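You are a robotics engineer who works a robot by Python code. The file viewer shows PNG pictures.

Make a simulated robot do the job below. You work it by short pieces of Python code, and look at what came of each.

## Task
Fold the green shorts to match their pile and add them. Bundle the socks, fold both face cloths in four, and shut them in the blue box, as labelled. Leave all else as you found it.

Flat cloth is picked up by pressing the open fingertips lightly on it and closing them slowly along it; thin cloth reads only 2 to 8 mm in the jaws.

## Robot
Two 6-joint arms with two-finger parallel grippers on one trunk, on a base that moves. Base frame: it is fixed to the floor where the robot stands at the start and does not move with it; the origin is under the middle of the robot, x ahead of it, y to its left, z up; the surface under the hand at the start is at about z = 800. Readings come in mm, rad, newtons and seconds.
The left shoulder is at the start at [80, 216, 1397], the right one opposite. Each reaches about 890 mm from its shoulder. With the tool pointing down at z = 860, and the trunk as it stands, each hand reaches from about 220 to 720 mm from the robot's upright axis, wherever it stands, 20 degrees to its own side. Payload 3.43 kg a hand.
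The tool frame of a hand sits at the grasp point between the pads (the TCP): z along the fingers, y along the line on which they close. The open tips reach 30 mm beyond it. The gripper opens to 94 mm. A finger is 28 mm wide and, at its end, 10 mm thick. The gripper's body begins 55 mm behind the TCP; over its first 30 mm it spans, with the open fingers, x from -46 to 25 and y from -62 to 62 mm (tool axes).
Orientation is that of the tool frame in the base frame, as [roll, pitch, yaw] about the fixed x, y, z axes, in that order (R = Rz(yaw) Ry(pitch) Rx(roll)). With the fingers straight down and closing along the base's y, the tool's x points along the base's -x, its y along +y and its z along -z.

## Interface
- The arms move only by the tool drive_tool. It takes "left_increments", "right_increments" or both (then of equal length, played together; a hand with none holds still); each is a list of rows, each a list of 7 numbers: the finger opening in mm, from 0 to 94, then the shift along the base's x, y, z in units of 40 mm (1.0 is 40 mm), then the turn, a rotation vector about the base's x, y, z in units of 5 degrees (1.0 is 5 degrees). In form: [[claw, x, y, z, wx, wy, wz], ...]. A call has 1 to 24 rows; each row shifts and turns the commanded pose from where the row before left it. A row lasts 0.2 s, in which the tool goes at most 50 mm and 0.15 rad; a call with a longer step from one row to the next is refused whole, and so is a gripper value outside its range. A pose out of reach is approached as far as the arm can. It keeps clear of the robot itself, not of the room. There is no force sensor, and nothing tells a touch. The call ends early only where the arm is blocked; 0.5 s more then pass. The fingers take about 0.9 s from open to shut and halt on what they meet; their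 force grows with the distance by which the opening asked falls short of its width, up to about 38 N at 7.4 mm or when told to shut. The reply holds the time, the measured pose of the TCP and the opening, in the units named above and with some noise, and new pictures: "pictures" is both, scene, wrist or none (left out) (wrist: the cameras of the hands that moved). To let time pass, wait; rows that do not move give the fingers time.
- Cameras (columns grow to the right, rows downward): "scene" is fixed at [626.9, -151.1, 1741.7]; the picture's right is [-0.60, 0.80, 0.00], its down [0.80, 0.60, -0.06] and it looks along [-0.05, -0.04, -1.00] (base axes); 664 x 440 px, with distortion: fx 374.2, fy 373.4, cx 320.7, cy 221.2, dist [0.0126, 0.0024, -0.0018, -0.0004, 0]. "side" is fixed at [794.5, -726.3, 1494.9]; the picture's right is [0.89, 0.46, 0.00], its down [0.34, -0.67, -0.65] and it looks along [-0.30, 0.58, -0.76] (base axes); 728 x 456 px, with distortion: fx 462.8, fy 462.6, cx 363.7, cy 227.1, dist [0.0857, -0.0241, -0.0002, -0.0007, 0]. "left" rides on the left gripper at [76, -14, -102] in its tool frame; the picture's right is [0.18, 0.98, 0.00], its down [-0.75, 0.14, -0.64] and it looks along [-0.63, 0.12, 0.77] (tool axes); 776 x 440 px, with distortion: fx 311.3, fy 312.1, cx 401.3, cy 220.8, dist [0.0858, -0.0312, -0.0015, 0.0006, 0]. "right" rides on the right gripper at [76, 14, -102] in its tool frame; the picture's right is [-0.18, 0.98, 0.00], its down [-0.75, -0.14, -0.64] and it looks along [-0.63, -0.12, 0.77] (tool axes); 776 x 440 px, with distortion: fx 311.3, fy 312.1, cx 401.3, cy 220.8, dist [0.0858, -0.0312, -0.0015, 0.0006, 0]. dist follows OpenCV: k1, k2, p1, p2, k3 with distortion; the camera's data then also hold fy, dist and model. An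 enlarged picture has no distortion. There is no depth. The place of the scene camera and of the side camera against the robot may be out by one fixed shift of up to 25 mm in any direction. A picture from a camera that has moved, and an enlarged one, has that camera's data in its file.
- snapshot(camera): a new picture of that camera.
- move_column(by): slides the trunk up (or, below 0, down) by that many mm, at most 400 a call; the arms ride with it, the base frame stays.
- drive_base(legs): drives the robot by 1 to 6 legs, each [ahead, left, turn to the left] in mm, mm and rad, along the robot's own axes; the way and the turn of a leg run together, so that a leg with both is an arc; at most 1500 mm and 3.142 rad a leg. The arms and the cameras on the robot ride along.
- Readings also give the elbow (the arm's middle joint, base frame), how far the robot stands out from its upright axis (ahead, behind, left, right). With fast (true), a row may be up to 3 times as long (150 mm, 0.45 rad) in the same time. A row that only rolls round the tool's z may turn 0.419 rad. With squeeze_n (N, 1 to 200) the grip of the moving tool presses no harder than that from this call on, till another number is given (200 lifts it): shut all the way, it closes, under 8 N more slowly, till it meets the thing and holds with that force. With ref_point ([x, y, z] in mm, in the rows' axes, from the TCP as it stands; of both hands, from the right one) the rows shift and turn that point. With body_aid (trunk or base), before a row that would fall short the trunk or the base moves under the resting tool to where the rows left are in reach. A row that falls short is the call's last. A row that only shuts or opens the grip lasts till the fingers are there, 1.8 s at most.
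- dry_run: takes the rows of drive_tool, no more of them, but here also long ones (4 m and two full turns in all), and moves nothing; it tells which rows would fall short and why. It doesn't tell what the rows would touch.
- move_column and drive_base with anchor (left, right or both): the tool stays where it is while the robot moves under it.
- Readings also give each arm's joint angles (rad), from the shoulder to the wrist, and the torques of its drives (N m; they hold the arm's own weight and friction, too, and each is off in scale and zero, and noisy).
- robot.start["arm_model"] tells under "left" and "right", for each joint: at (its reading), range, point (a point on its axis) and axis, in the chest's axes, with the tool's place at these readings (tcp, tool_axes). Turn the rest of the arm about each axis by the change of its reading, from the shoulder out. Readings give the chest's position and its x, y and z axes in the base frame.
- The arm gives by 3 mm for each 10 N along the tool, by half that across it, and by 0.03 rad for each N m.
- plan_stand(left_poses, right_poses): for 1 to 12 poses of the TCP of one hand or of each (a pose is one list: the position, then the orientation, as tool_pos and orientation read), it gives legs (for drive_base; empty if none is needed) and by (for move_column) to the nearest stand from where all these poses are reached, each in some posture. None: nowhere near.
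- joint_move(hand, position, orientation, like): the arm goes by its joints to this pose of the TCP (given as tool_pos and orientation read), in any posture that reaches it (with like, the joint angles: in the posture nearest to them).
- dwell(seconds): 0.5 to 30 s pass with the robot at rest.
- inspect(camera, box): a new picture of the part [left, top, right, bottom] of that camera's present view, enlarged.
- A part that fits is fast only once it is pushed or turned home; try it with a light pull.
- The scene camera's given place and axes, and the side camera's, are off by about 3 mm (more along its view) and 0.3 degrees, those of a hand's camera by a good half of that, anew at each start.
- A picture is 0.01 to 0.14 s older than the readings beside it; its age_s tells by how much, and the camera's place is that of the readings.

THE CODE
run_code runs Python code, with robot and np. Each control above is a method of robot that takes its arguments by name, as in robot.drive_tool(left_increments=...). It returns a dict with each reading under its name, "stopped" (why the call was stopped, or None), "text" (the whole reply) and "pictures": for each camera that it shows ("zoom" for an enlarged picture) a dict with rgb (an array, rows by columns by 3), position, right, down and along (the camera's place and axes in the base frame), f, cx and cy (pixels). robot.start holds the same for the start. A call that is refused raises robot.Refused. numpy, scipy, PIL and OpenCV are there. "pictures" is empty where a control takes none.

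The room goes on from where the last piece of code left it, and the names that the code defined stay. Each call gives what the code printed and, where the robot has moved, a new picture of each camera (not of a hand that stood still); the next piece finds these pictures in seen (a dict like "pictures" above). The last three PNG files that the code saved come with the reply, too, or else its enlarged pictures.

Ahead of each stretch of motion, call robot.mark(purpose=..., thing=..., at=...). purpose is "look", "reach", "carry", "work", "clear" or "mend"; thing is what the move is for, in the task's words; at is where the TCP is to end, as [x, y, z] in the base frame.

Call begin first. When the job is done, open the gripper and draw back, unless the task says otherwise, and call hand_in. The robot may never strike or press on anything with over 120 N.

Request:
begin()

```text
The code runs in /workdir/runs/start0.
clock: 0.0
left_tool_pos: [494.5, 94.2, 945.2]
left_orientation: [3.141, -0.002, -3.14]
left_gripper_width: 94.0
left_joint angles: [-0.284, 0.253, 0.0, 1.733, 0.0, -1.99, 0.286]
left_joint torques: [-0.97, 10.79, 0.15, 8.61, -0.01, -0.14, -0.05]
left_elbow: [202.0, 180.0, 1056.0]
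right_tool_pos: [525.1, -362.4, 912.5]
right_orientation: [-3.141, 0.0, -3.142]
right_gripper_width: 94.0
right_joint angles: [0.319, 0.332, 0.0, 1.517, 0.0, -1.847, -0.318]
right_joint torques: [0.39, 16.87, -0.23, 7.45, -0.13, -0.08, 0.07]
right_elbow: [225.0, -263.0, 1067.0]
trunk travel left (down, up): [-729.0, 111.0]
robot x, y, heading: [-0.8, -2.4, -0.001]
stands out: [570.0, 330.0, 300.0, 420.0]
chest position: [0.3, -0.1, 1397.1]
chest axes: [[1.0, 0.0, -0.0002], [0.0, 1.0, 0.0001], [0.0002, -0.0001, 1.0]]
at 0 s; pictures: scene, right, left, side
```

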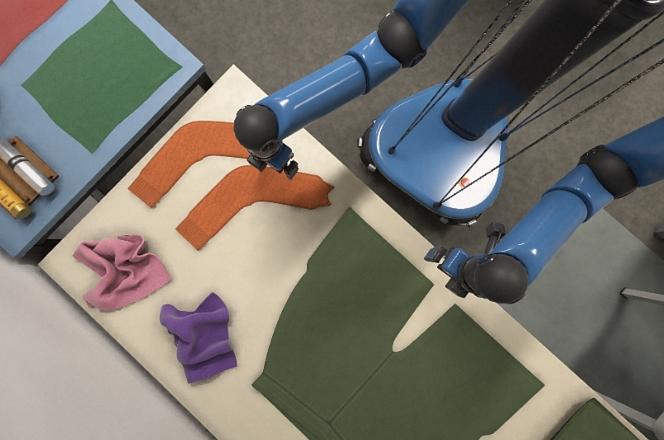

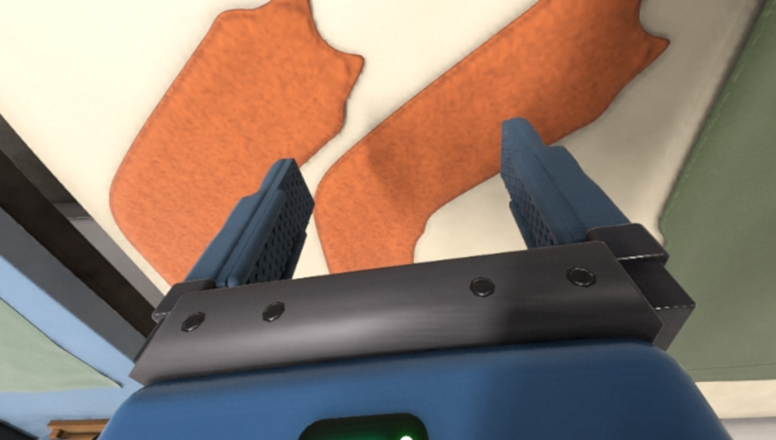

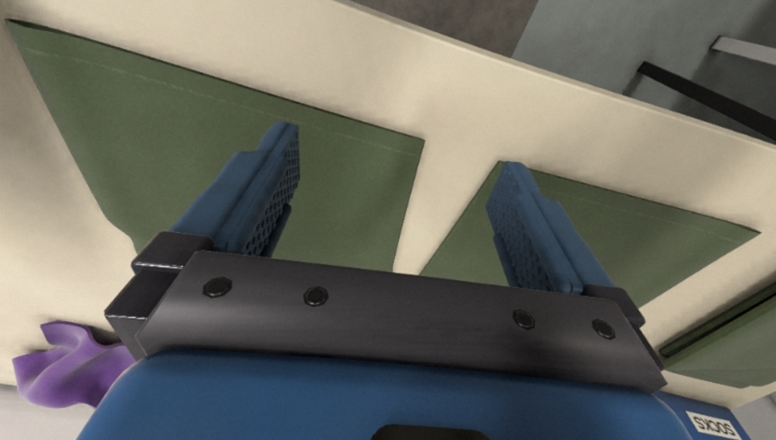

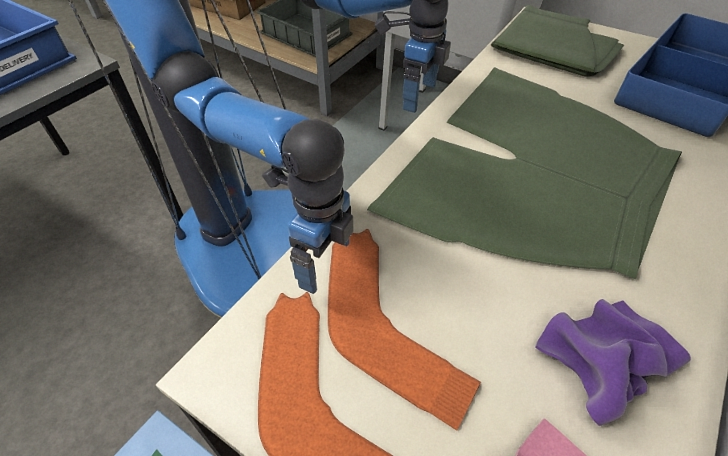

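```python
import json
print(robot.start.keys())
for k,v in robot.start['pictures'].items():
    print(k,{a:(b if a!='rgb' else b.shape) for a,b in v.items()})
print(robot.start['arm_model'])
from PIL import Image
def save(p,name):
    Image.fromarray(p['rgb'].astype(np.uint8)).save(name)
r=robot.inspect(camera='side',box=[470,0,650,110]); save(r['pictures']['zoom'],'a.png'); zp=r['pictures']['zoom']; print({a:(b if a!='rgb' else b.shape) for a,b in zp.items()})
r=robot.inspect(camera='side',box=[560,0,728,150]); save(r['pictures']['zoom'],'b.png')
r=robot.inspect(camera='left',box=[600,250,776,440]); save(r['pictures']['zoom'],'c.png')
```

```text
dict_keys(['stopped', 'text', 'clock', 'left_tool_pos', 'left_orientation', 'left_gripper_width', 'left_joint angles', 'left_joint torques', 'left_elbow', 'right_tool_pos', 'right_orientation', 'right_gripper_width', 'right_joint angles', 'right_joint torques', 'right_elbow', 'trunk travel left (down, up)', 'robot x, y, heading', 'stands out', 'chest position', 'chest axes', 'pictures', 'arm_model'])
scene {'position': array([ 626.9, -151.1, 1741.7]), 'right': array([-0.5987,  0.801 ,  0.    ]), 'down': array([ 0.7994,  0.5975, -0.0628]), 'along': array([-0.0503, -0.0376, -0.998 ]), 'f': 374.2, 'cx': 320.7, 'cy': 221.2, 'fy': 373.4, 'dist': array([ 0.0126,  0.0024, -0.0018, -0.0004,  0.    ]), 'model': 'radial', 'age_s': 0.06, 'rgb': (440, 664, 3)}
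right {'position': array([ 448.8, -348.9, 1015. ]), 'right': array([1.836e-01, 9.830e-01, 4.000e-04]), 'down': array([ 0.7541, -0.1412,  0.6413]), 'along': array([ 0.6305, -0.1174, -0.7673]), 'f': 311.3, 'cx': 401.3, 'cy': 220.8, 'fy': 312.1, 'dist': array([ 0.0858, -0.0312, -0.0015,  0.0006,  0.    ]), 'model': 'radial', 'age_s': 0.042, 'rgb': (440, 776, 3)}
left {'position': array([ 418.4,   79.4, 1047. ]), 'right': array([-0.1859,  0.9825,  0.0013]), 'down': array([0.7557, 0.1421, 0.6394]), 'along': array([ 0.6281,  0.1199, -0.7689]), 'f': 311.3, 'cx': 401.3, 'cy': 220.8, 'fy': 312.1, 'dist': array([ 0.0858, -0.0312, -0.0015,  0.0006,  0.    ]), 'model': 'radial', 'age_s': 0.044, 'rgb': (440, 776, 3)}
side {'position': array([ 794.5, -726.3, 1494.9]), 'right': array([0.8904, 0.4552, 0.    ]), 'down': array([ 0.3444, -0.6738, -0.6538]), 'along': array([-0.2976,  0.5821, -0.7567]), 'f': 462.8, 'cx': 363.7, 'cy': 227.1, 'fy': 462.6, 'dist': array([ 0.0857, -0.0241, -0.0002, -0.0007,  0.    ]), 'model': 'radial', 'age_s': 0.052, 'rgb': (456, 728, 3)}
{'left': {'at': [-0.28484, 0.2536, 0.0, 1.73398, 0.00052, -1.98968, 0.28606], 'range': [[-1.8675, 1.8675], [-1.15192, 2.16421], [0.0, 0.0], [0.03491, 2.56563], [-2.86234, 2.86234], [-2.00713, 2.00713], [-3.00197, 3.00197]], 'point': [[79.6, 215.7, 102.1], [79.7, 215.7, 0.2], [105.9, 208.0, -105.0], [201.4, 180.1, -341.3], [305.0, 149.8, -334.0], [494.4, 94.3, -246.5], [494.3, 94.3, -316.5]], 'axis': [[-0.0002, 0.0001, 1.0], [-0.2809, -0.9597, 0.0], [0.0, 0.0, 0.0], [-0.2809, -0.9597, 0.0], [-0.8775, 0.2569, -0.405], [-0.2812, -0.9597, 0.0005], [0.0019, 0.0, 1.0]], 'slides': [False, False, False, False, False, False, False], 'tcp': [494.1, 94.3, -451.5], 'tool_axes': [[-1.0, -0.001, 0.0019], [-0.001, 1.0, 0.0], [-0.0019, 0.0,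 -1.0]]}, 'right': {'at': [0.3187, 0.33091, 0.0, 1.51704, 0.00035, -1.84726, -0.31835], 'range': [[-1.8675, 1.8675], [-1.15192, 2.16421], [0.0, 0.0], [0.03491, 2.56563], [-2.86234, 2.86234], [-2.00713, 2.00713], [-3.00197, 3.00197]], 'point': [[79.6, -215.5, 102.1], [79.7, -215.5, 0.2], [113.2, -226.6, -102.6], [224.8, -263.4, -330.5], [327.2, -297.2, -338.3], [524.5, -362.3, -279.2], [524.5, -362.3, -349.2]], 'axis': [[0.0002, -0.0001, -1.0], [-0.3134, -0.9496, 0.0], [0.0, 0.0, 0.0], [-0.3134, -0.9496, 0.0], [0.9134, -0.3014, 0.2737], [-0.3133, -0.9497, -0.0003], [0.0009, 0.0, -1.0]], 'slides': [False, False, False, False, False, False, False], 'tcp': [524.6, -362.3, -484.2], 'tool_axes': [[-1.0, 0.0002, -0.0009], [0.0002, 1.0, 0.0], [0.0009, 0.0, -1.0]]}}
{'position': array([ 794.5, -726.3, 1494.9]), 'right': array([0.8904, 0.4552, 0.    ]), 'down': array([ 0.3444, -0.6738, -0.6538]), 'along': array([-0.2976,  0.5821, -0.7567]), 'f': 1931.5, 'cx': -433.0, 'cy': 927.4, 'age_s': 0.052, 'rgb': (453, 728, 3)}
at 0 s; pictures: a.png, b.png, c.png
```

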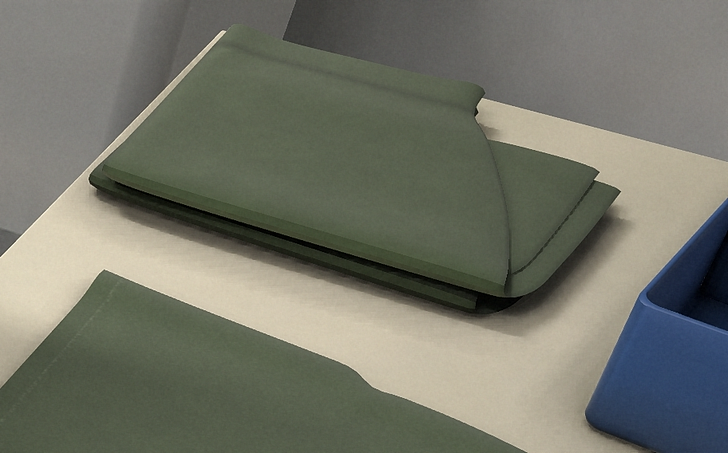

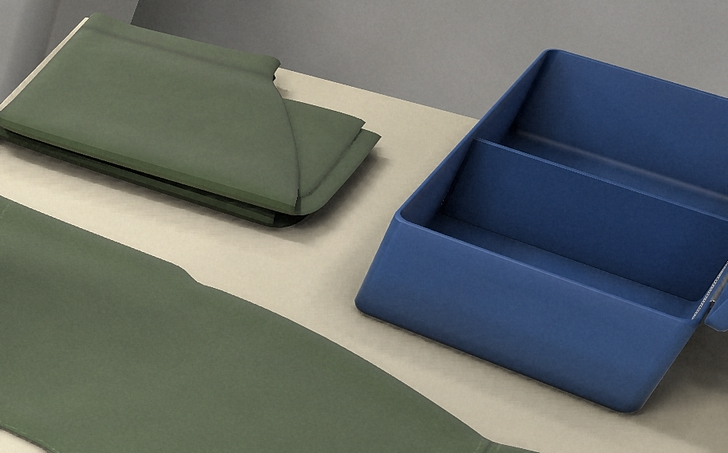

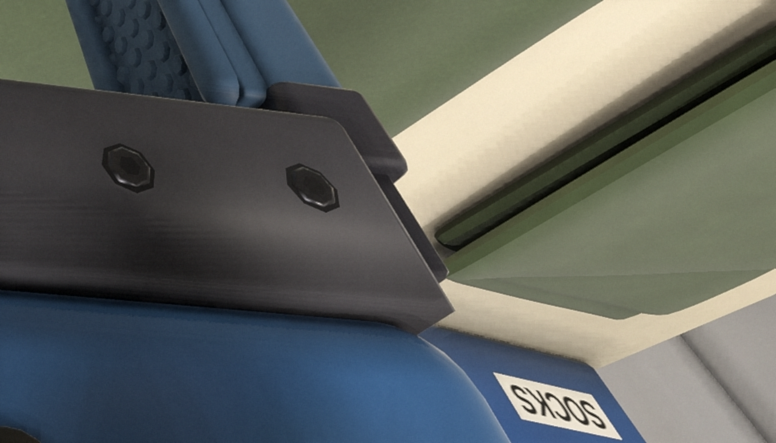

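```python
import cv2
from scipy.spatial.transform import Rotation as Rot
def Kd(p):
    K=np.array([[p['f'],0,p['cx']],[0,p.get('fy',p['f']),p['cy']],[0,0,1.]])
    d=np.array(p.get('dist',np.zeros(5)),float)
    return K,d
def ray(p,u,v):
    K,d=Kd(p)
    n=cv2.undistortPointsIter(np.array([[[u,v]]],float),K,d,None,None,(3,50,1e-9))[0,0] if hasattr(cv2,'undistortPointsIter') else cv2.undistortPoints(np.array([[[u,v]]],float),K,d)[0,0]
    r=n[0]*np.array(p['right'])+n[1]*np.array(p['down'])+np.array(p['along'])
    return np.array(p['position'],float),r/np.linalg.norm(r)
def onz(p,u,v,z=800):
    o,r=ray(p,u,v); return o+r*(z-o[2])/r[2]
def proj(p,P):
    P=np.asarray(P,float); sh=P.shape[:-1]; P=P.reshape(-1,3)-p['position']
    x=P@p['right'];y=P@p['down'];z=P@p['along']
    z=np.where(z<1,np.nan,z)
    a=x/z;b=y/z;K,d=Kd(p);r2=a*a+b*b
    r2=np.where(r2>2.6,np.nan,r2)
    k=1+d[0]*r2+d[1]*r2*r2+d[4]*r2**3
    aa=a*k+2*d[2]*a*b+d[3]*(r2+2*a*a); bb=b*k+d[2]*(r2+2*b*b)+2*d[3]*a*b
    return np.stack([K[0,0]*aa+K[0,2],K[1,1]*bb+K[1,2]],-1).reshape(*sh,2)
def tri(*obs):
    A=np.zeros((3,3));b=np.zeros(3);L=[]
    for p,u,v in obs:
        o,r=ray(p,u,v);M=np.eye(3)-np.outer(r,r);A+=M;b+=M@o;L.append((o,M))
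    X=np.linalg.solve(A,b)
    return X,[round(float(np.linalg.norm(M@(X-o))),1) for o,M in L]
def ortho(p,x0,x1,y0,y1,z=800,s=1.0,grid=50,name=None):
    # picture: up=+x, left=+y
    H=int((x1-x0)*s);W=int((y1-y0)*s)
    X=x1-(np.arange(H)+.5)/s;Y=y1-(np.arange(W)+.5)/s
    P=np.stack([X[:,None]+0*Y[None],0*X[:,None]+Y[None],np.full((H,W),float(z))],-1)
    uv=np.nan_to_num(proj(p,P),nan=-10).astype(np.float32)
    im=cv2.remap(np.ascontiguousarray(p['rgb']).astype(np.uint8),uv[...,0],uv[...,1],cv2.INTER_CUBIC)
    if grid:
        ov=im.copy()
        for x in range(int(np.ceil(x0/grid))*grid,int(x1)+1,grid):
            r=int((x1-x)*s);cv2.line(ov,(0,r),(W,r),(255,255,255),1)
        for y in range(int(np.ceil(y0/grid))*grid,int(y1)+1,grid):
            c=int((y1-y)*s);cv2.line(ov,(c,0),(c,H),(255,255,255),1)
        im=cv2.addWeighted(im,.75,ov,.25,0)
        for x in range(int(np.ceil(x0/grid))*grid,int(x1)+1,grid):
            cv2.putText(im,str(x),(0,int((x1-x)*s)+4),0,.38,(255,40,40),1,cv2.LINE_AA)
        for y in range(int(np.ceil(y0/grid))*grid,int(y1)+1,grid):
            cv2.putText(im,str(y),(int((y1-y)*s)-14,10),0,.38,(255,40,40),1,cv2.LINE_AA)
    if name: Image.fromarray(im).save(name)
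    return im
S0=robot.start['pictures']
ortho(S0['scene'],250,1150,-800,800,name='a.png',s=.9,grid=100)
ortho(S0['side'],250,1150,-700,1000,name='b.png',s=.85,grid=100)
ortho(S0['left'],250,1150,-500,1000,name='c.png',s=.85,grid=100)
```

```text
at 0 s; pictures: a.png, b.png, c.png
```

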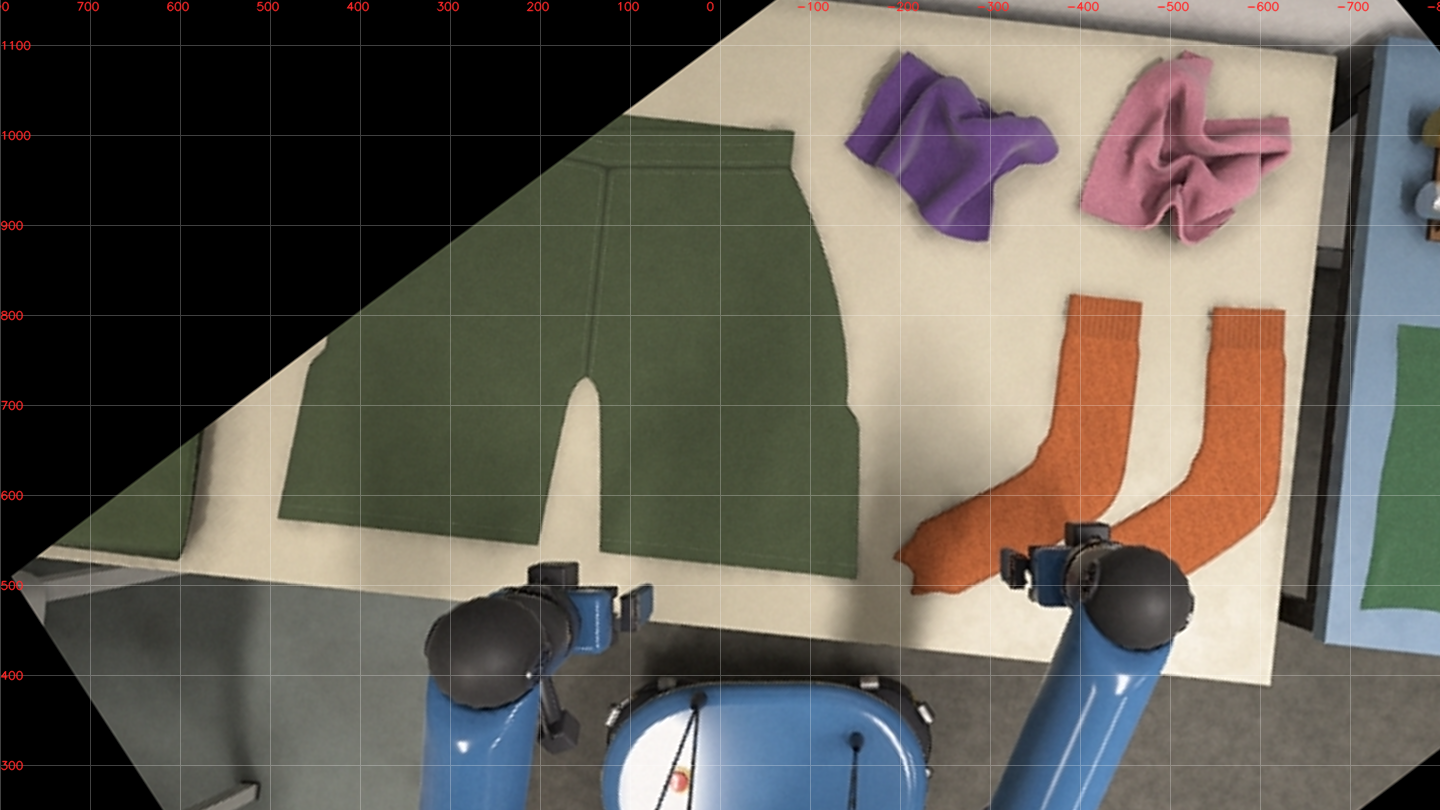

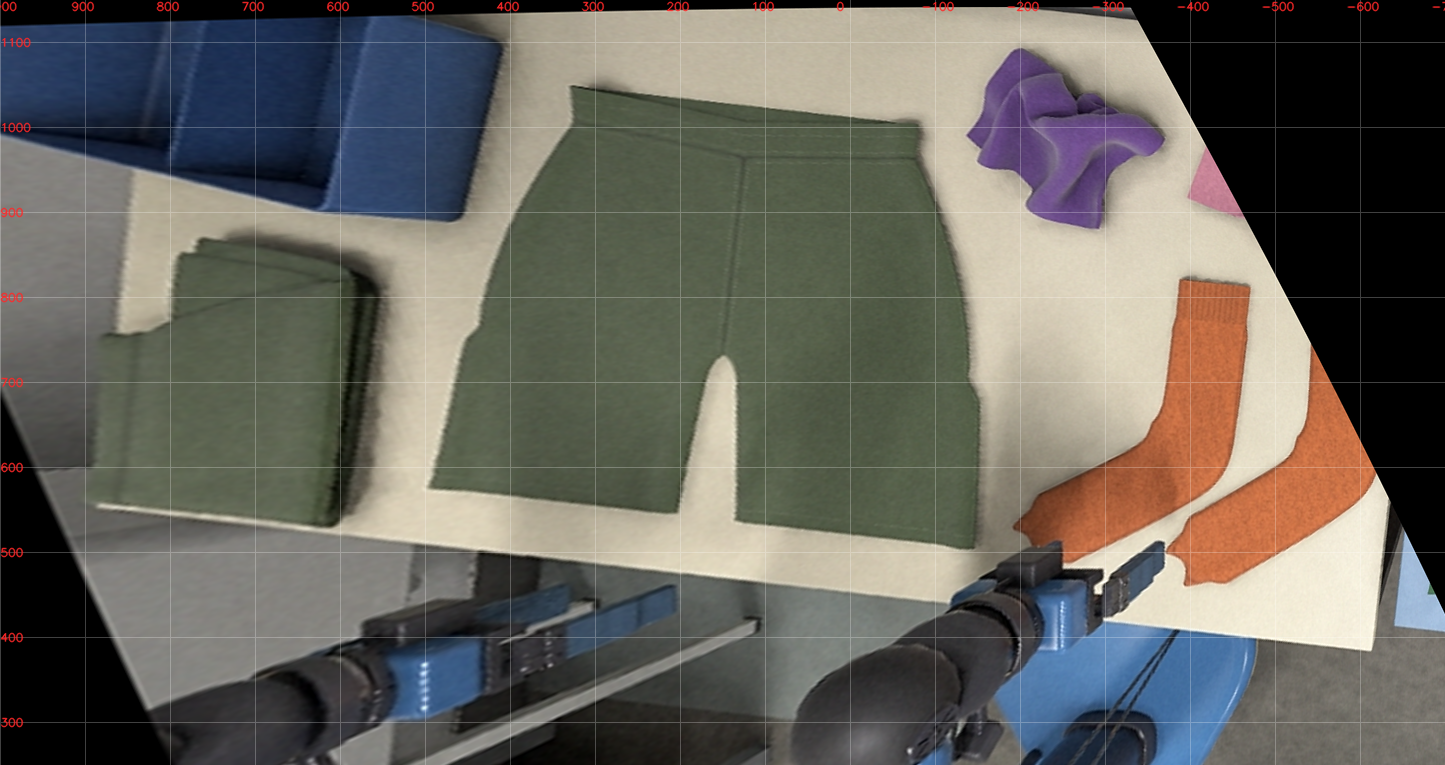

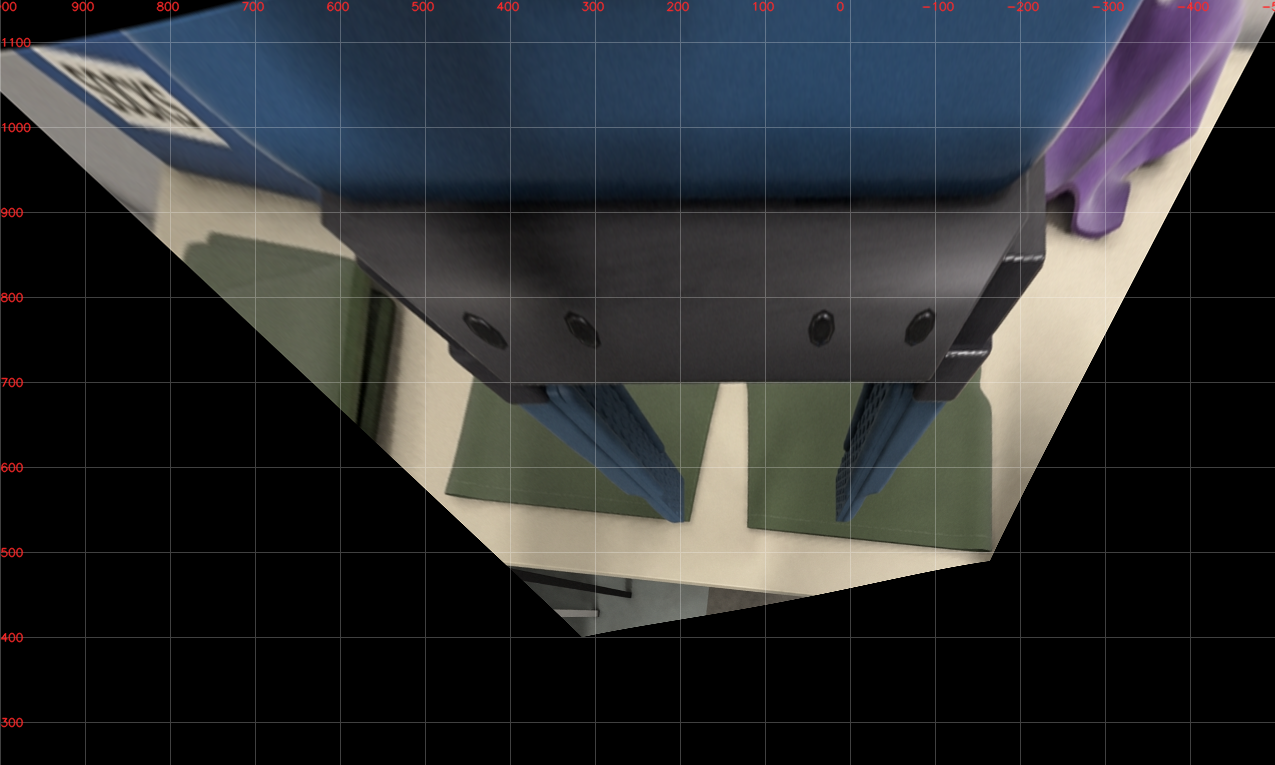

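```python
import time
def zoom(cam,box,name=None):
    p=robot.inspect(camera=cam,box=[int(b) for b in box])['pictures']['zoom']
    if name: save(p,name)
    return p
Z={}
Z['sc1']=zoom('scene',[320,190,560,400],'a.png')
Z['si1']=zoom('side',[340,50,560,240],'b.png')
Z['si2']=zoom('side',[140,160,400,420],'c.png')
```

```text
at 0 s; pictures: a.png, b.png, c.png
```

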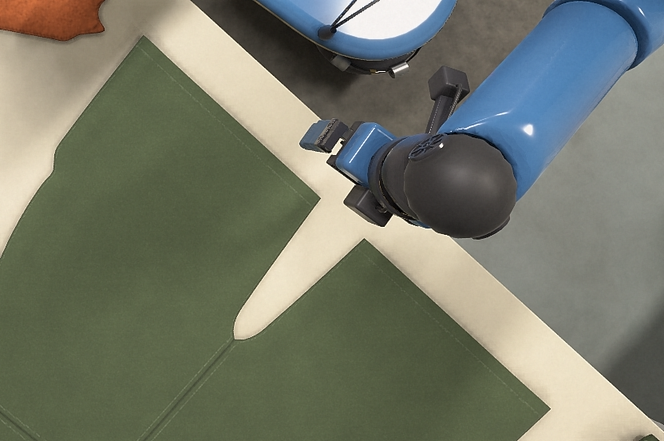

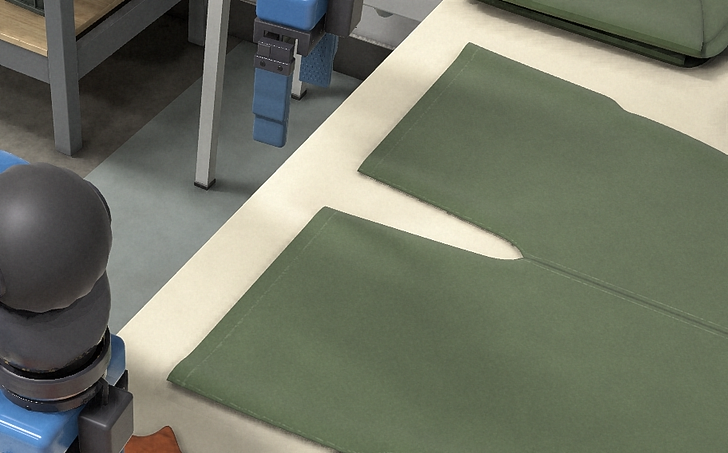

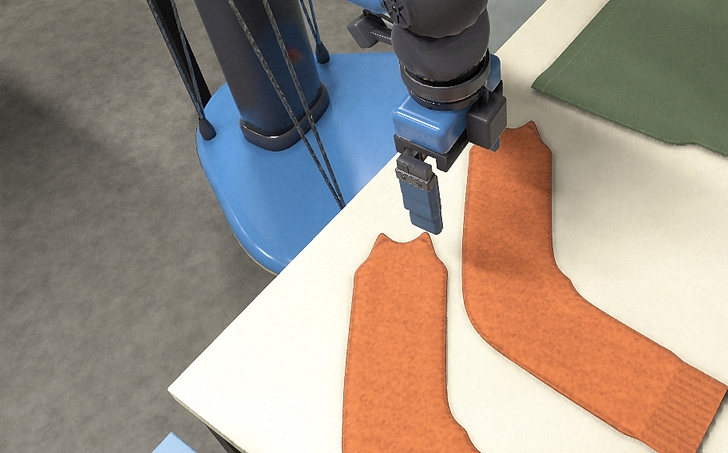

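```python
from scipy.optimize import least_squares
obs={
'H1':[(Z['sc1'],143,35,1),(Z['si1'],168,379,1),(S0['left'],6,20,0)],
'H2':[(Z['sc1'],321,198,1),(Z['si1'],326,207,1),(S0['left'],425,141,0)],
'H3':[(Z['sc1'],365,238,1),(Z['si1'],358,171,1),(S0['left'],499,161,0)],
'H4':[(Z['sc1'],550,409,1),(Z['si1'],469,42,1),(S0['left'],761,233,0)],
'T1':[(Z['sc1'],104,29,1),(Z['si2'],532,121,1),(S0['right'],669,42,0)],
'T2':[(Z['si2'],427,233,1),(S0['right'],364,58,0)],
}
def shifted(p,s):
    q=dict(p);q['position']=np.array(p['position'])+s;return q
def res(x):
    s=x[:3];out=[]
    for i,(k,o) in enumerate(obs.items()):
        P=np.array([x[4+2*i],x[5+2*i],x[3]])
        for p,u,v,f in o:
            oo,r=ray(p,u,v);oo=oo+s*f
            d=P-oo;out+=list(d-r*(d@r))
    return np.array(out)
x0=np.r_[0,0,0,800,np.concatenate([onz(o[0][0],o[0][1],o[0][2])[:2] for o in obs.values()])]
so=least_squares(res,x0);print(so.x.round(1),np.abs(so.fun).max())
for k,o in obs.items():
    ff=[(p,u,v) for p,u,v,f in o if f]
    if len(ff)>1: print(k,tri(*ff))
# fingertips predicted
for nm,p,P in [('si2',Z['si2'],[525.1,-362.4-52,882.5]),('si1',Z['si1'],[494.5,94.2-52,915.2]),('sc1',Z['sc1'],[494.5,94.2-52,915.2])]:
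    print(nm,proj(p,P),proj(shifted(p,so.x[:3]),P))
```

```text
[-8.100e+00 -1.270e+01  1.000e-01  8.008e+02  4.998e+02 -1.623e+02
  5.303e+02  1.215e+02  5.375e+02  1.905e+02  5.686e+02  4.788e+02
  5.211e+02 -2.045e+02  4.937e+02 -3.826e+02] 2.3510625476959603
H1 (array([ 508.22237113, -150.42108951,  806.56069402]), [0.6, 0.6])
H2 (array([537.82939676, 136.55486118, 797.02815178]), [1.5, 1.5])
H3 (array([545.14049616, 206.23411313, 796.89384822]), [1.9, 1.9])
H4 (array([575.9107794 , 493.12514315, 800.32662413]), [0.8, 0.8])
T1 (array([ 529.68726753, -192.47347994,  800.22216392]), [0.5, 0.5])
si2 [415.01666383 227.57806117] [430.27075482 220.4083162 ]
si1 [253.41841051 144.989317  ] [267.70591396 139.89674892]
sc1 [305.71575226 123.84012581] [311.0444888  137.27659322]
at 0 s; pictures: none, as the robot has not moved
```

```python
SH=np.array([-8.1,-12.7,0.])
def fix(p,cam): return shifted(p,SH) if cam in('scene','side') else p
def zoom(cam,box,name=None):
    p=fix(robot.inspect(camera=cam,box=[int(b) for b in box])['pictures']['zoom'],cam)
    if name: save(p,name)
    return p
def snap(cam,name=None):
    p=fix(robot.snapshot(camera=cam)['pictures'][cam],cam)
    if name: save(p,name)
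    return p
Z['b1']=zoom('scene',[340,0,664,240],'a.png')
Z['b2']=zoom('side',[60,0,400,330],'b.png')
Z['b3']=zoom('side',[330,0,560,140],'c.png')
```

```text
at 0 s; pictures: a.png, b.png, c.png
```

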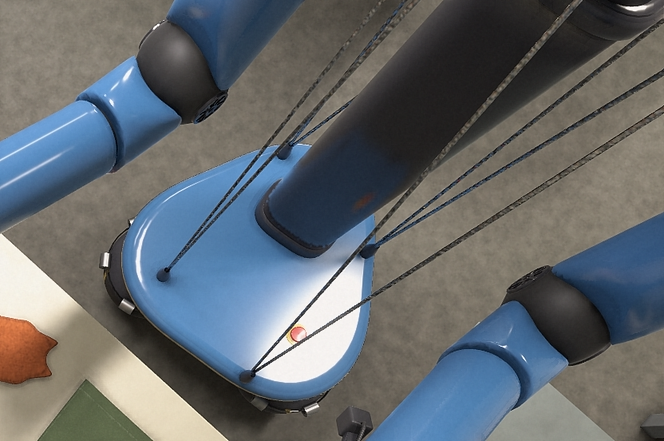

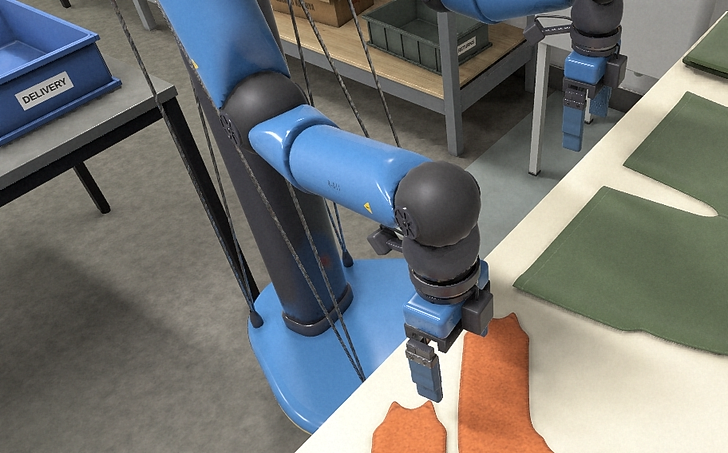

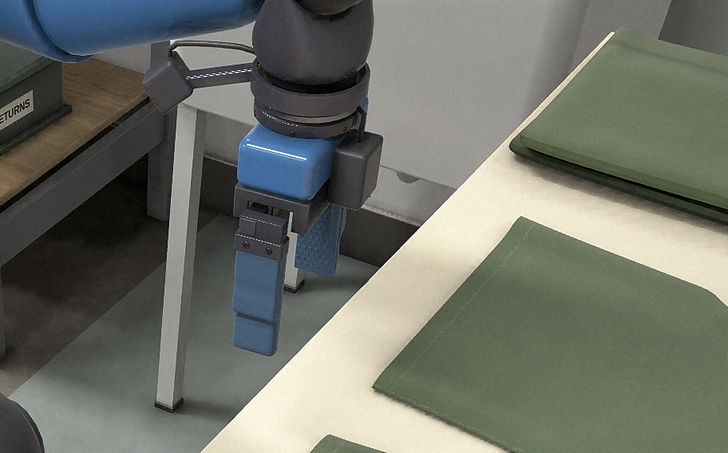

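```python
print('RR anchor',tri((Z['b1'],284,151),(Z['b2'],256,320)))
print('RL anchor',tri((Z['b1'],367,251),(Z['b2'],347,261)))
for z in (200,250,300): print(z,onz(Z['b1'],164,275,z),onz(Z['b1'],247,376,z),onz(Z['b1'],180,335,z),onz(Z['b1'],106,260,z-100),onz(Z['b1'],127,307,z-100),onz(Z['b1'],311,409,z-100))
def plane(p,a,b):
    o,r1=ray(p,*a);_,r2=ray(p,*b);n=np.cross(r1,r2);n/=np.linalg.norm(n);return n,n@o
for sc in [((168,270),(418,0)),((168,270),(381,0))]:
  for si in [((364,382),(228,130)),((364,382),(287,182))]:
    n1,d1=plane(Z['b1'],*sc);n2,d2=plane(Z['b2'],*si)
    print([np.linalg.solve(np.array([n1,n2,[0,0,1]]),[d1,d2,z]).round() for z in (300,800,1200)])
for z in (780,800,1000):print('column',onz(Z['b2'],280,215,z))
print('col base',tri((Z['b1'],268,195),(Z['b2'],285,315)))
```

```text
RR anchor (array([-226.98836962, -113.52378689,  280.05468001]), [1.5, 1.5])
RL anchor (array([-156.02943518,  159.57202955,  274.74427632]), [0.7, 0.7])
200 [ 126.2658213  -160.71848755  200.        ] [200.58460873 124.24983928 200.        ] [215.55917559 -50.96770097 200.        ] [ 148.57172951 -294.54854727  100.        ] [ 210.80609853 -185.85352981  100.        ] [146.32271657 311.34456816 100.        ]
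250 [ 142.23955739 -160.81842633  250.        ] [214.14805789 114.90788432 250.        ] [228.63697362 -54.62704777 250.        ] [ 162.89311193 -290.56643886  150.        ] [ 223.23205643 -185.18186234  150.        ] [160.71259546 296.87345382 150.        ]
300 [ 158.21329349 -160.91836512  300.        ] [227.71150704 105.56592936 300.        ] [241.71477165 -58.28639456 300.        ] [ 177.21449436 -286.58433046  200.        ] [ 235.65801432 -184.51019486  200.        ] [175.10247435 282.40233949 200.        ]
[array([ 135., -159.,  300.]), array([ -30., -126.,  800.]), array([-162.,  -99., 1200.])]
[array([ 133., -159.,  300.]), array([  66., -136.,  800.]), array([  12., -118., 1200.])]
[array([ 136., -160.,  300.]), array([  14., -154.,  800.]), array([ -84., -149., 1200.])]
[array([ 134., -160.,  300.]), array([  91., -156.,  800.]), array([  57., -152., 1200.])]
column [  67.8433853  -174.54256353  780.        ]
column [  87.94568253 -190.33379129  800.        ]
column [ 288.96865489 -348.24606895 1000.        ]
col base (array([-114.45828042,  -94.24587392,  333.94928661]), [16.9, 16.9])
at 0 s; pictures: none, as the robot has not moved
```

```python
Z['p1']=zoom('side',[545,10,640,85],'a.png')
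Z['p2']=zoom('side',[480,0,575,70],'b.png')
Z['p3']=zoom('scene',[540,370,664,440],'c.png')
```

```text
at 0 s; pictures: a.png, b.png, c.png
```

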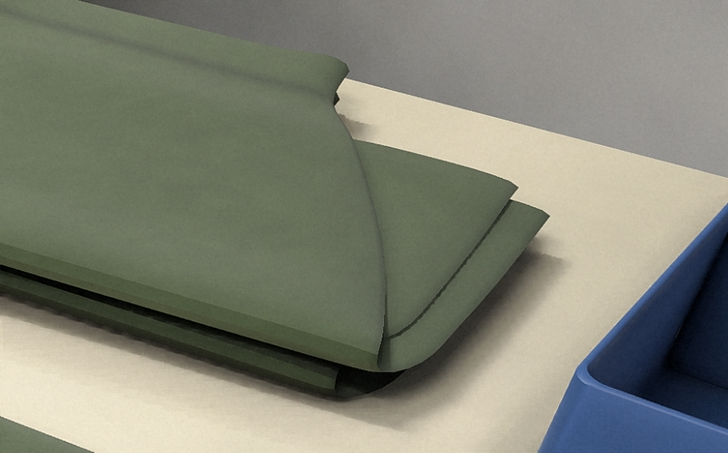

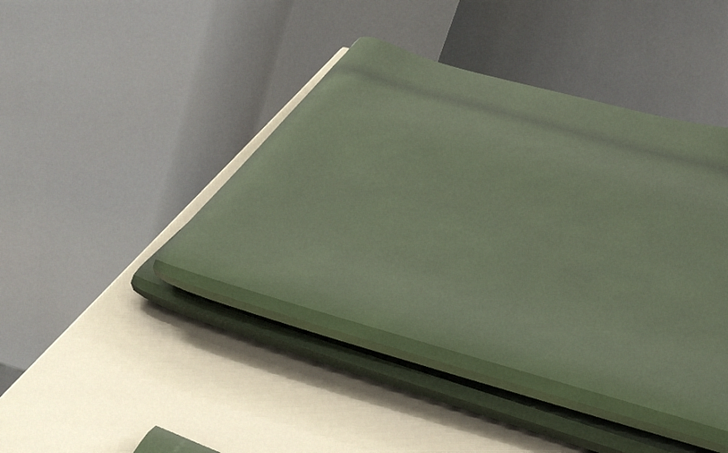

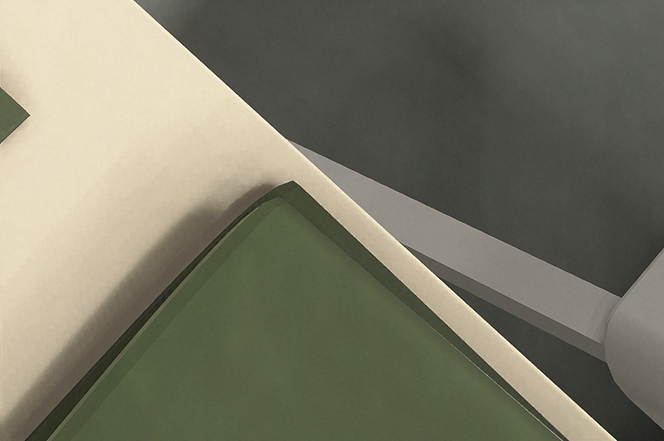

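```python
Z['c1']=zoom('scene',[55,220,195,325],'a.png')
Z['c2']=zoom('scene',[130,280,280,395],'b.png')
Z['c3']=zoom('side',[520,130,728,440],'c.png')
```

```text
at 0 s; pictures: a.png, b.png, c.png
```

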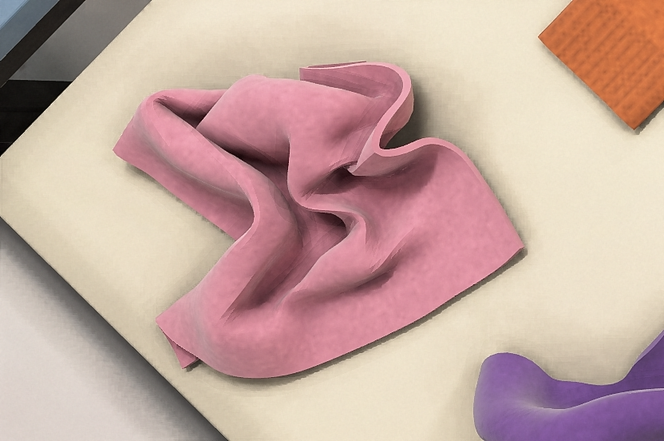

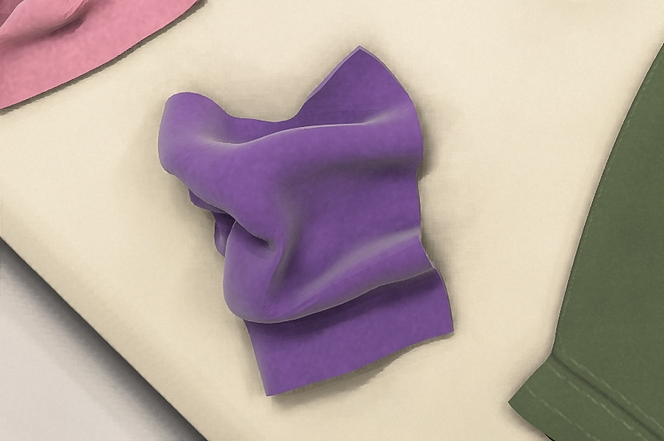

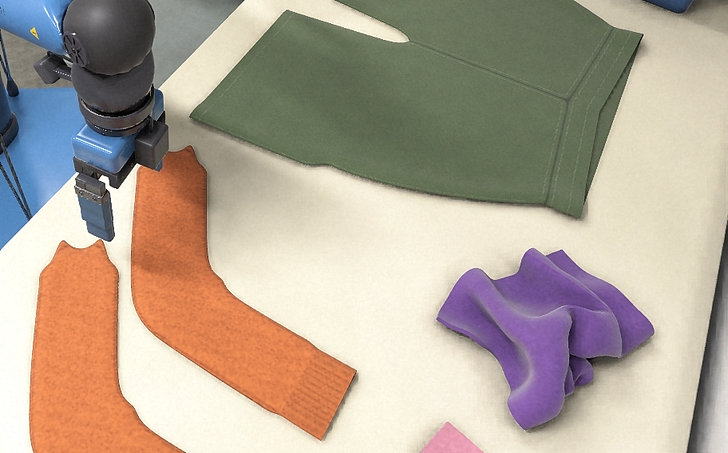

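```python
sc0=fix(S0['scene'],'scene'); si0=fix(S0['side'],'side')
print('pile top near corner',tri((Z['p2'],154,262),(Z['p3'],279,197)))
print('pile bottom near corner',tri((Z['p2'],133,282),(Z['p3'],293,181)))
print('white leg feet',onz(Z['b3'],170,408,0),onz(Z['b3'],293,289,0), 'scene leg',onz(sc0,625,293,0))
print('shelf leg',onz(Z['b2'],455,155,0),onz(Z['b2'],530,100,0))
print('table behind leg',onz(Z['b2'],104,210,0),onz(Z['b2'],250,300,0),[onz(Z['b2'],176,88,z).round() for z in (700,750,800)])
print('table corners',onz(Z['si2'],168,389),onz(Z['p2'],345,47),onz(sc0,38,265),onz(Z['p1'],727,177))
print('front edge',onz(Z['p3'],135,0),onz(Z['p3'],615,440))
Z['bx']=zoom('side',[600,0,728,150],'a.png')
Z['wl']=zoom('scene',[520,180,664,440],'b.png')
Z['lf']=zoom('left',[500,0,776,200],'c.png')
```

```text
pile top near corner (array([532.93649318, 573.55721314, 821.9368072 ]), [2.3, 2.3])
pile bottom near corner (array([521.89764757, 590.91667959, 801.77848608]), [2.8, 2.8])
white leg feet [ -18.34120779 1057.76875393    0.        ] [  29.02417351 1465.94793215    0.        ] scene leg [ -36.17801641 1083.2432007     0.        ]
shelf leg [-345.73011775 1025.84409385    0.        ] [-257.81540606 1510.75137161    0.        ]
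table behind leg [-1288.62727647   178.77127489     0.        ] [-5.34634421e+02  8.46028017e+01  2.27373675e-13] [array([-523.,  129.,  700.]), array([-440.,   75.,  750.]), array([-358.,   20.,  800.])]
table corners [ 385.6301755 -612.9970322  800.       ] [548.76237763 871.1268428  800.        ] [1079.65057103 -695.35606249  800.        ] [936.46013077 828.47536928 800.        ]
front edge [495.96744441 489.95211799 800.        ] [526.16294363 769.05077329 800.        ]
at 0 s; pictures: a.png, b.png, c.png
```

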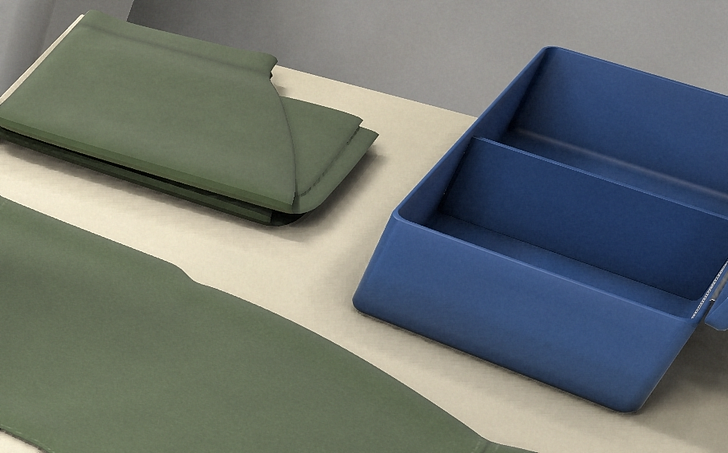

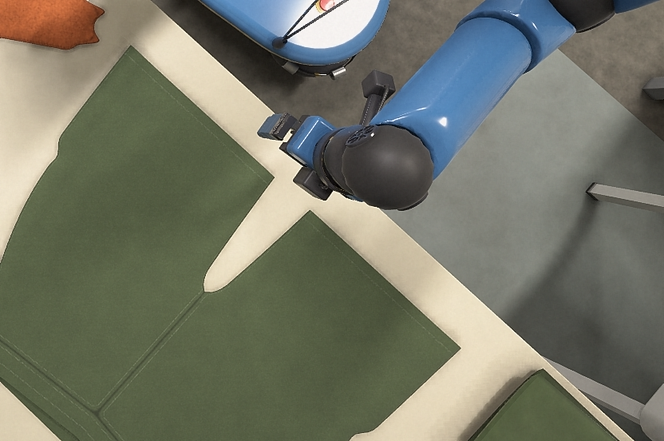

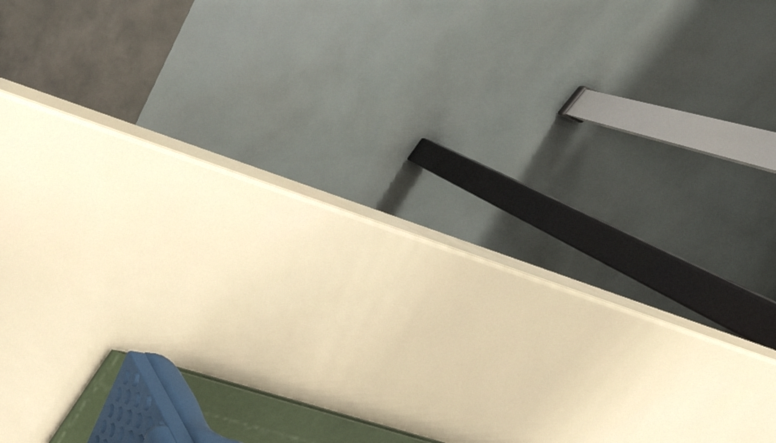

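```python
TH=-0.1014
RT=Rot.from_euler('z',TH).as_matrix()   # table -> base
def T2B(p): return RT@np.asarray(p,float)
def B2T(p): return RT.T@np.asarray(p,float)
def tcam(p):
    q=dict(p)
    for k in('position','right','down','along'): q[k]=RT.T@np.array(p[k])
    return q
def tz(p,u,v,z=800): return B2T(onz(p,u,v,z)).round(1)
def ttri(*o):
    X,e=tri(*o);return B2T(X).round(1),e
def top(p,d0,d1,l0,l1,z=800,s=1.5,grid=50,name=None): return ortho(tcam(p),d0,d1,l0,l1,z,s,grid,name)
Z['lp']=zoom('left',[640,270,776,440],'a.png')
sd=zoom('side',[350,0,728,300])
top(sd,420,1150,-200,960,z=802,s=1.2,name='b.png')
top(Z['bx'],600,1200,450,1050,z=830,s=1.5,name='c.png');
```

```text
at 0 s; pictures: a.png, b.png, c.png
```

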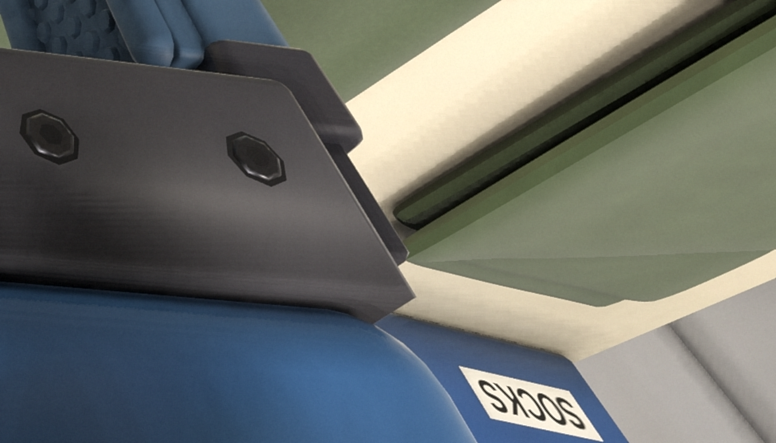

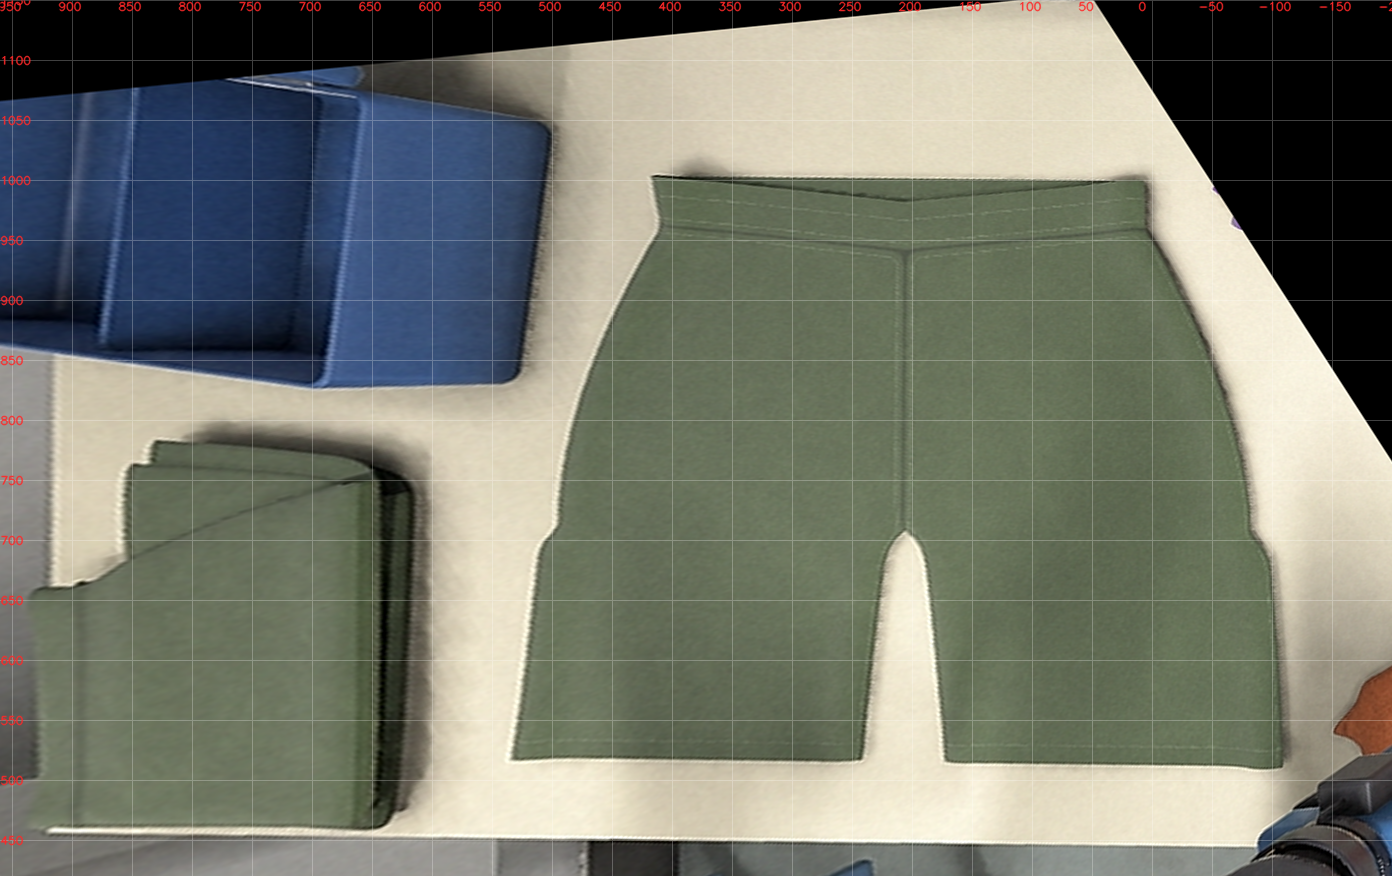

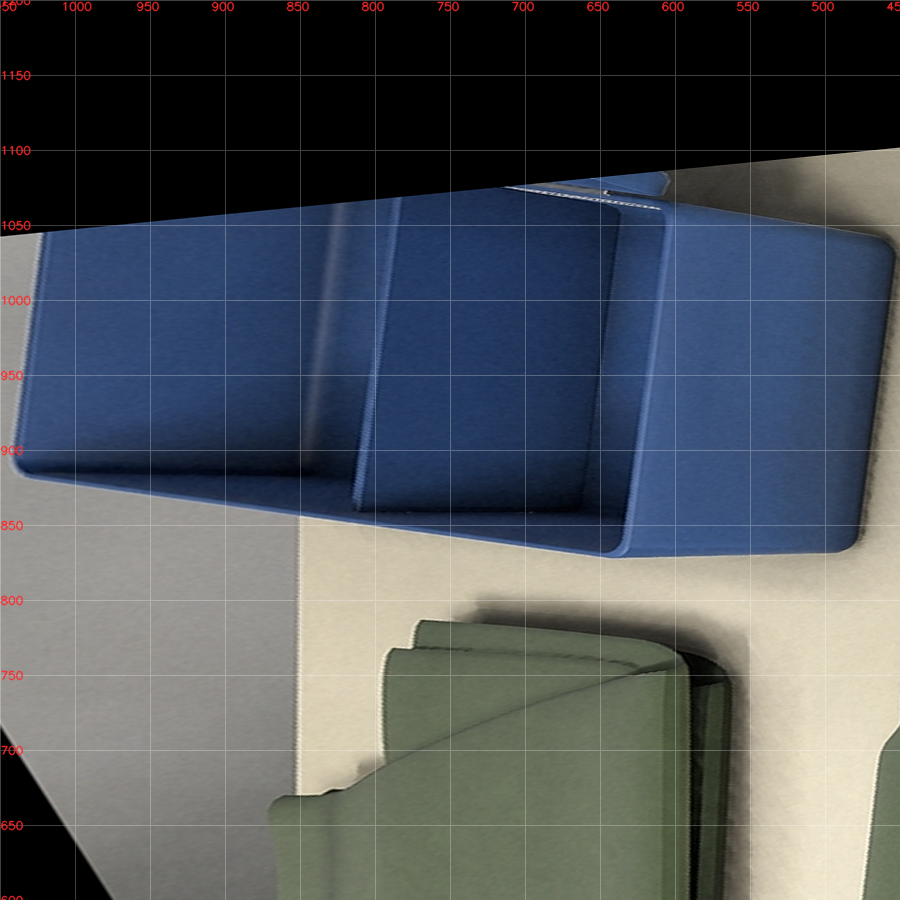

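```python
print(ttri((Z['lp'],604,306),(Z['p1'],549,215)),ttri((Z['lp'],655,301),(Z['p1'],517,186)))
print('fold far corner',ttri((Z['lp'],432,259),(Z['p1'],383,345)), ttri((Z['lp'],396,213),(Z['p1'],336,392)))
print('box FL bottom',tz(Z['lp'],577,360), 'box FR bottom',tz(Z['bx'],355,303),'box RR bottom',tz(Z['bx'],636,410))
for z in (880,890,900,910): print(z,tz(Z['bx'],395,212,z),tz(Z['bx'],695,321,z),tz(Z['bx'],547,47,z))
AM=robot.start['arm_model']
IDX=[0,1,3,4,5,6]
def fk(arm,q,full=False):
    m=AM[arm];R=np.eye(3);t=np.zeros(3);pts=[]
    for i in range(7):
        p=np.array(m['point'][i]);pts.append(R@p+t)
        if i==2: continue
        a=np.array(m['axis'][i]);a=a/np.linalg.norm(a)
        Ri=Rot.from_rotvec(a*(q[i]-m['at'][i])).as_matrix()
        t=t+R@(p-Ri@p);R=R@Ri
    P=R@np.array(m['tcp'])+t;Rt=R@np.array(m['tool_axes']).T
    return (P,Rt,np.array(pts)) if full else (P,Rt)
print(fk('left',robot.start['left_joint angles']))
def ik(arm,P,R,q0):
    m=AM[arm];rg=np.array(m['range'])[IDX]
    def f(x):
        q=np.zeros(7);q[IDX]=x;p,r=fk(arm,q)
        return np.r_[p-P,200*Rot.from_matrix(r@R.T).as_rotvec()]
    s=least_squares(f,np.clip(np.array(q0)[IDX],rg[:,0]+1e-3,rg[:,1]-1e-3),bounds=(rg[:,0],rg[:,1]),xtol=1e-6,ftol=1e-6,max_nfev=40)
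    q=np.zeros(7);q[IDX]=s.x
    return q,np.linalg.norm(s.fun)
R0=np.diag([-1.,1,-1])
def ori(yaw=0,lean=0,ldir=0):
    """table frame. yaw (deg): 0 = closing along L, camera toward the robot. lean (deg): fingers point toward direction ldir (deg)"""
    R=Rot.from_euler('z',yaw,degrees=True).as_matrix()@R0
    a=np.radians(ldir);ax=np.array([np.sin(a),-np.cos(a),0])
    return Rot.from_rotvec(ax*np.radians(lean)).as_matrix()@R
print(ori(0,30,0)[:,2])
def chk(arm,P,R,base,q0=None,pr=True):
    """base=(D,L,heading deg in table frame,chest z)"""
    Rb=Rot.from_euler('z',base[2],degrees=True).as_matrix();o=np.array([base[0],base[1],base[3]],float)
    if q0 is None:
        best=None
        for q7 in(-2,0,2):
            q0=np.array([0,.6,0,1.0,0,-1.6,q7]);q,e=ik(arm,Rb.T@(np.array(P)-o),Rb.T@R,q0)
            if best is None or e<best[1]-.1:best=(q,e)
        q,e=best
    else: q,e=ik(arm,Rb.T@(np.array(P)-o),Rb.T@R,q0)
    _,_,pts=fk(arm,q,True);pts=pts@Rb.T+o
    if pr:print(arm,np.round(P),'err %.1f'%e,q[IDX].round(2),'elbow',pts[3].round(),'wrist',pts[5].round())
    return q,e,pts
```

```text
(array([784.4, 818.2, 807.4]), [0.0, 0.0]) (array([765. , 832.7, 810.3]), [0.4, 0.4])
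fold far corner (array([751.1, 642.5, 816.3]), [0.4, 0.4]) (array([741.7, 624. , 797.8]), [1.0, 1.0])
box FL bottom [869.2 901.9 800. ] box FR bottom [834.1 539.1 800. ] box RR bottom [1049.2  511.9  800. ]
880 [832.2 544.5 880. ] [1048.   511.8  880. ] [882.8 907.3 880. ]
890 [832.6 525.  890. ] [1044.9  492.8  890. ] [882.4 881.9 890. ]
900 [833.  505.5 900. ] [1041.8  473.8  900. ] [882.  856.5 900. ]
910 [833.4 486.  910. ] [1038.7  454.8  910. ] [881.5 831.1 910. ]
(array([ 493.80187579,   94.86624691, -452.05765471]), array([[-9.99993879e-01, -1.98929834e-03, -3.59085977e-03],
       [-1.99284927e-03,  9.99998030e-01,  9.86475009e-04],
       [ 3.58889030e-03,  9.91721443e-04, -9.99994871e-01]]))
[ 0.5        0.        -0.8660254]
at 0 s; pictures: none, as the robot has not moved
```

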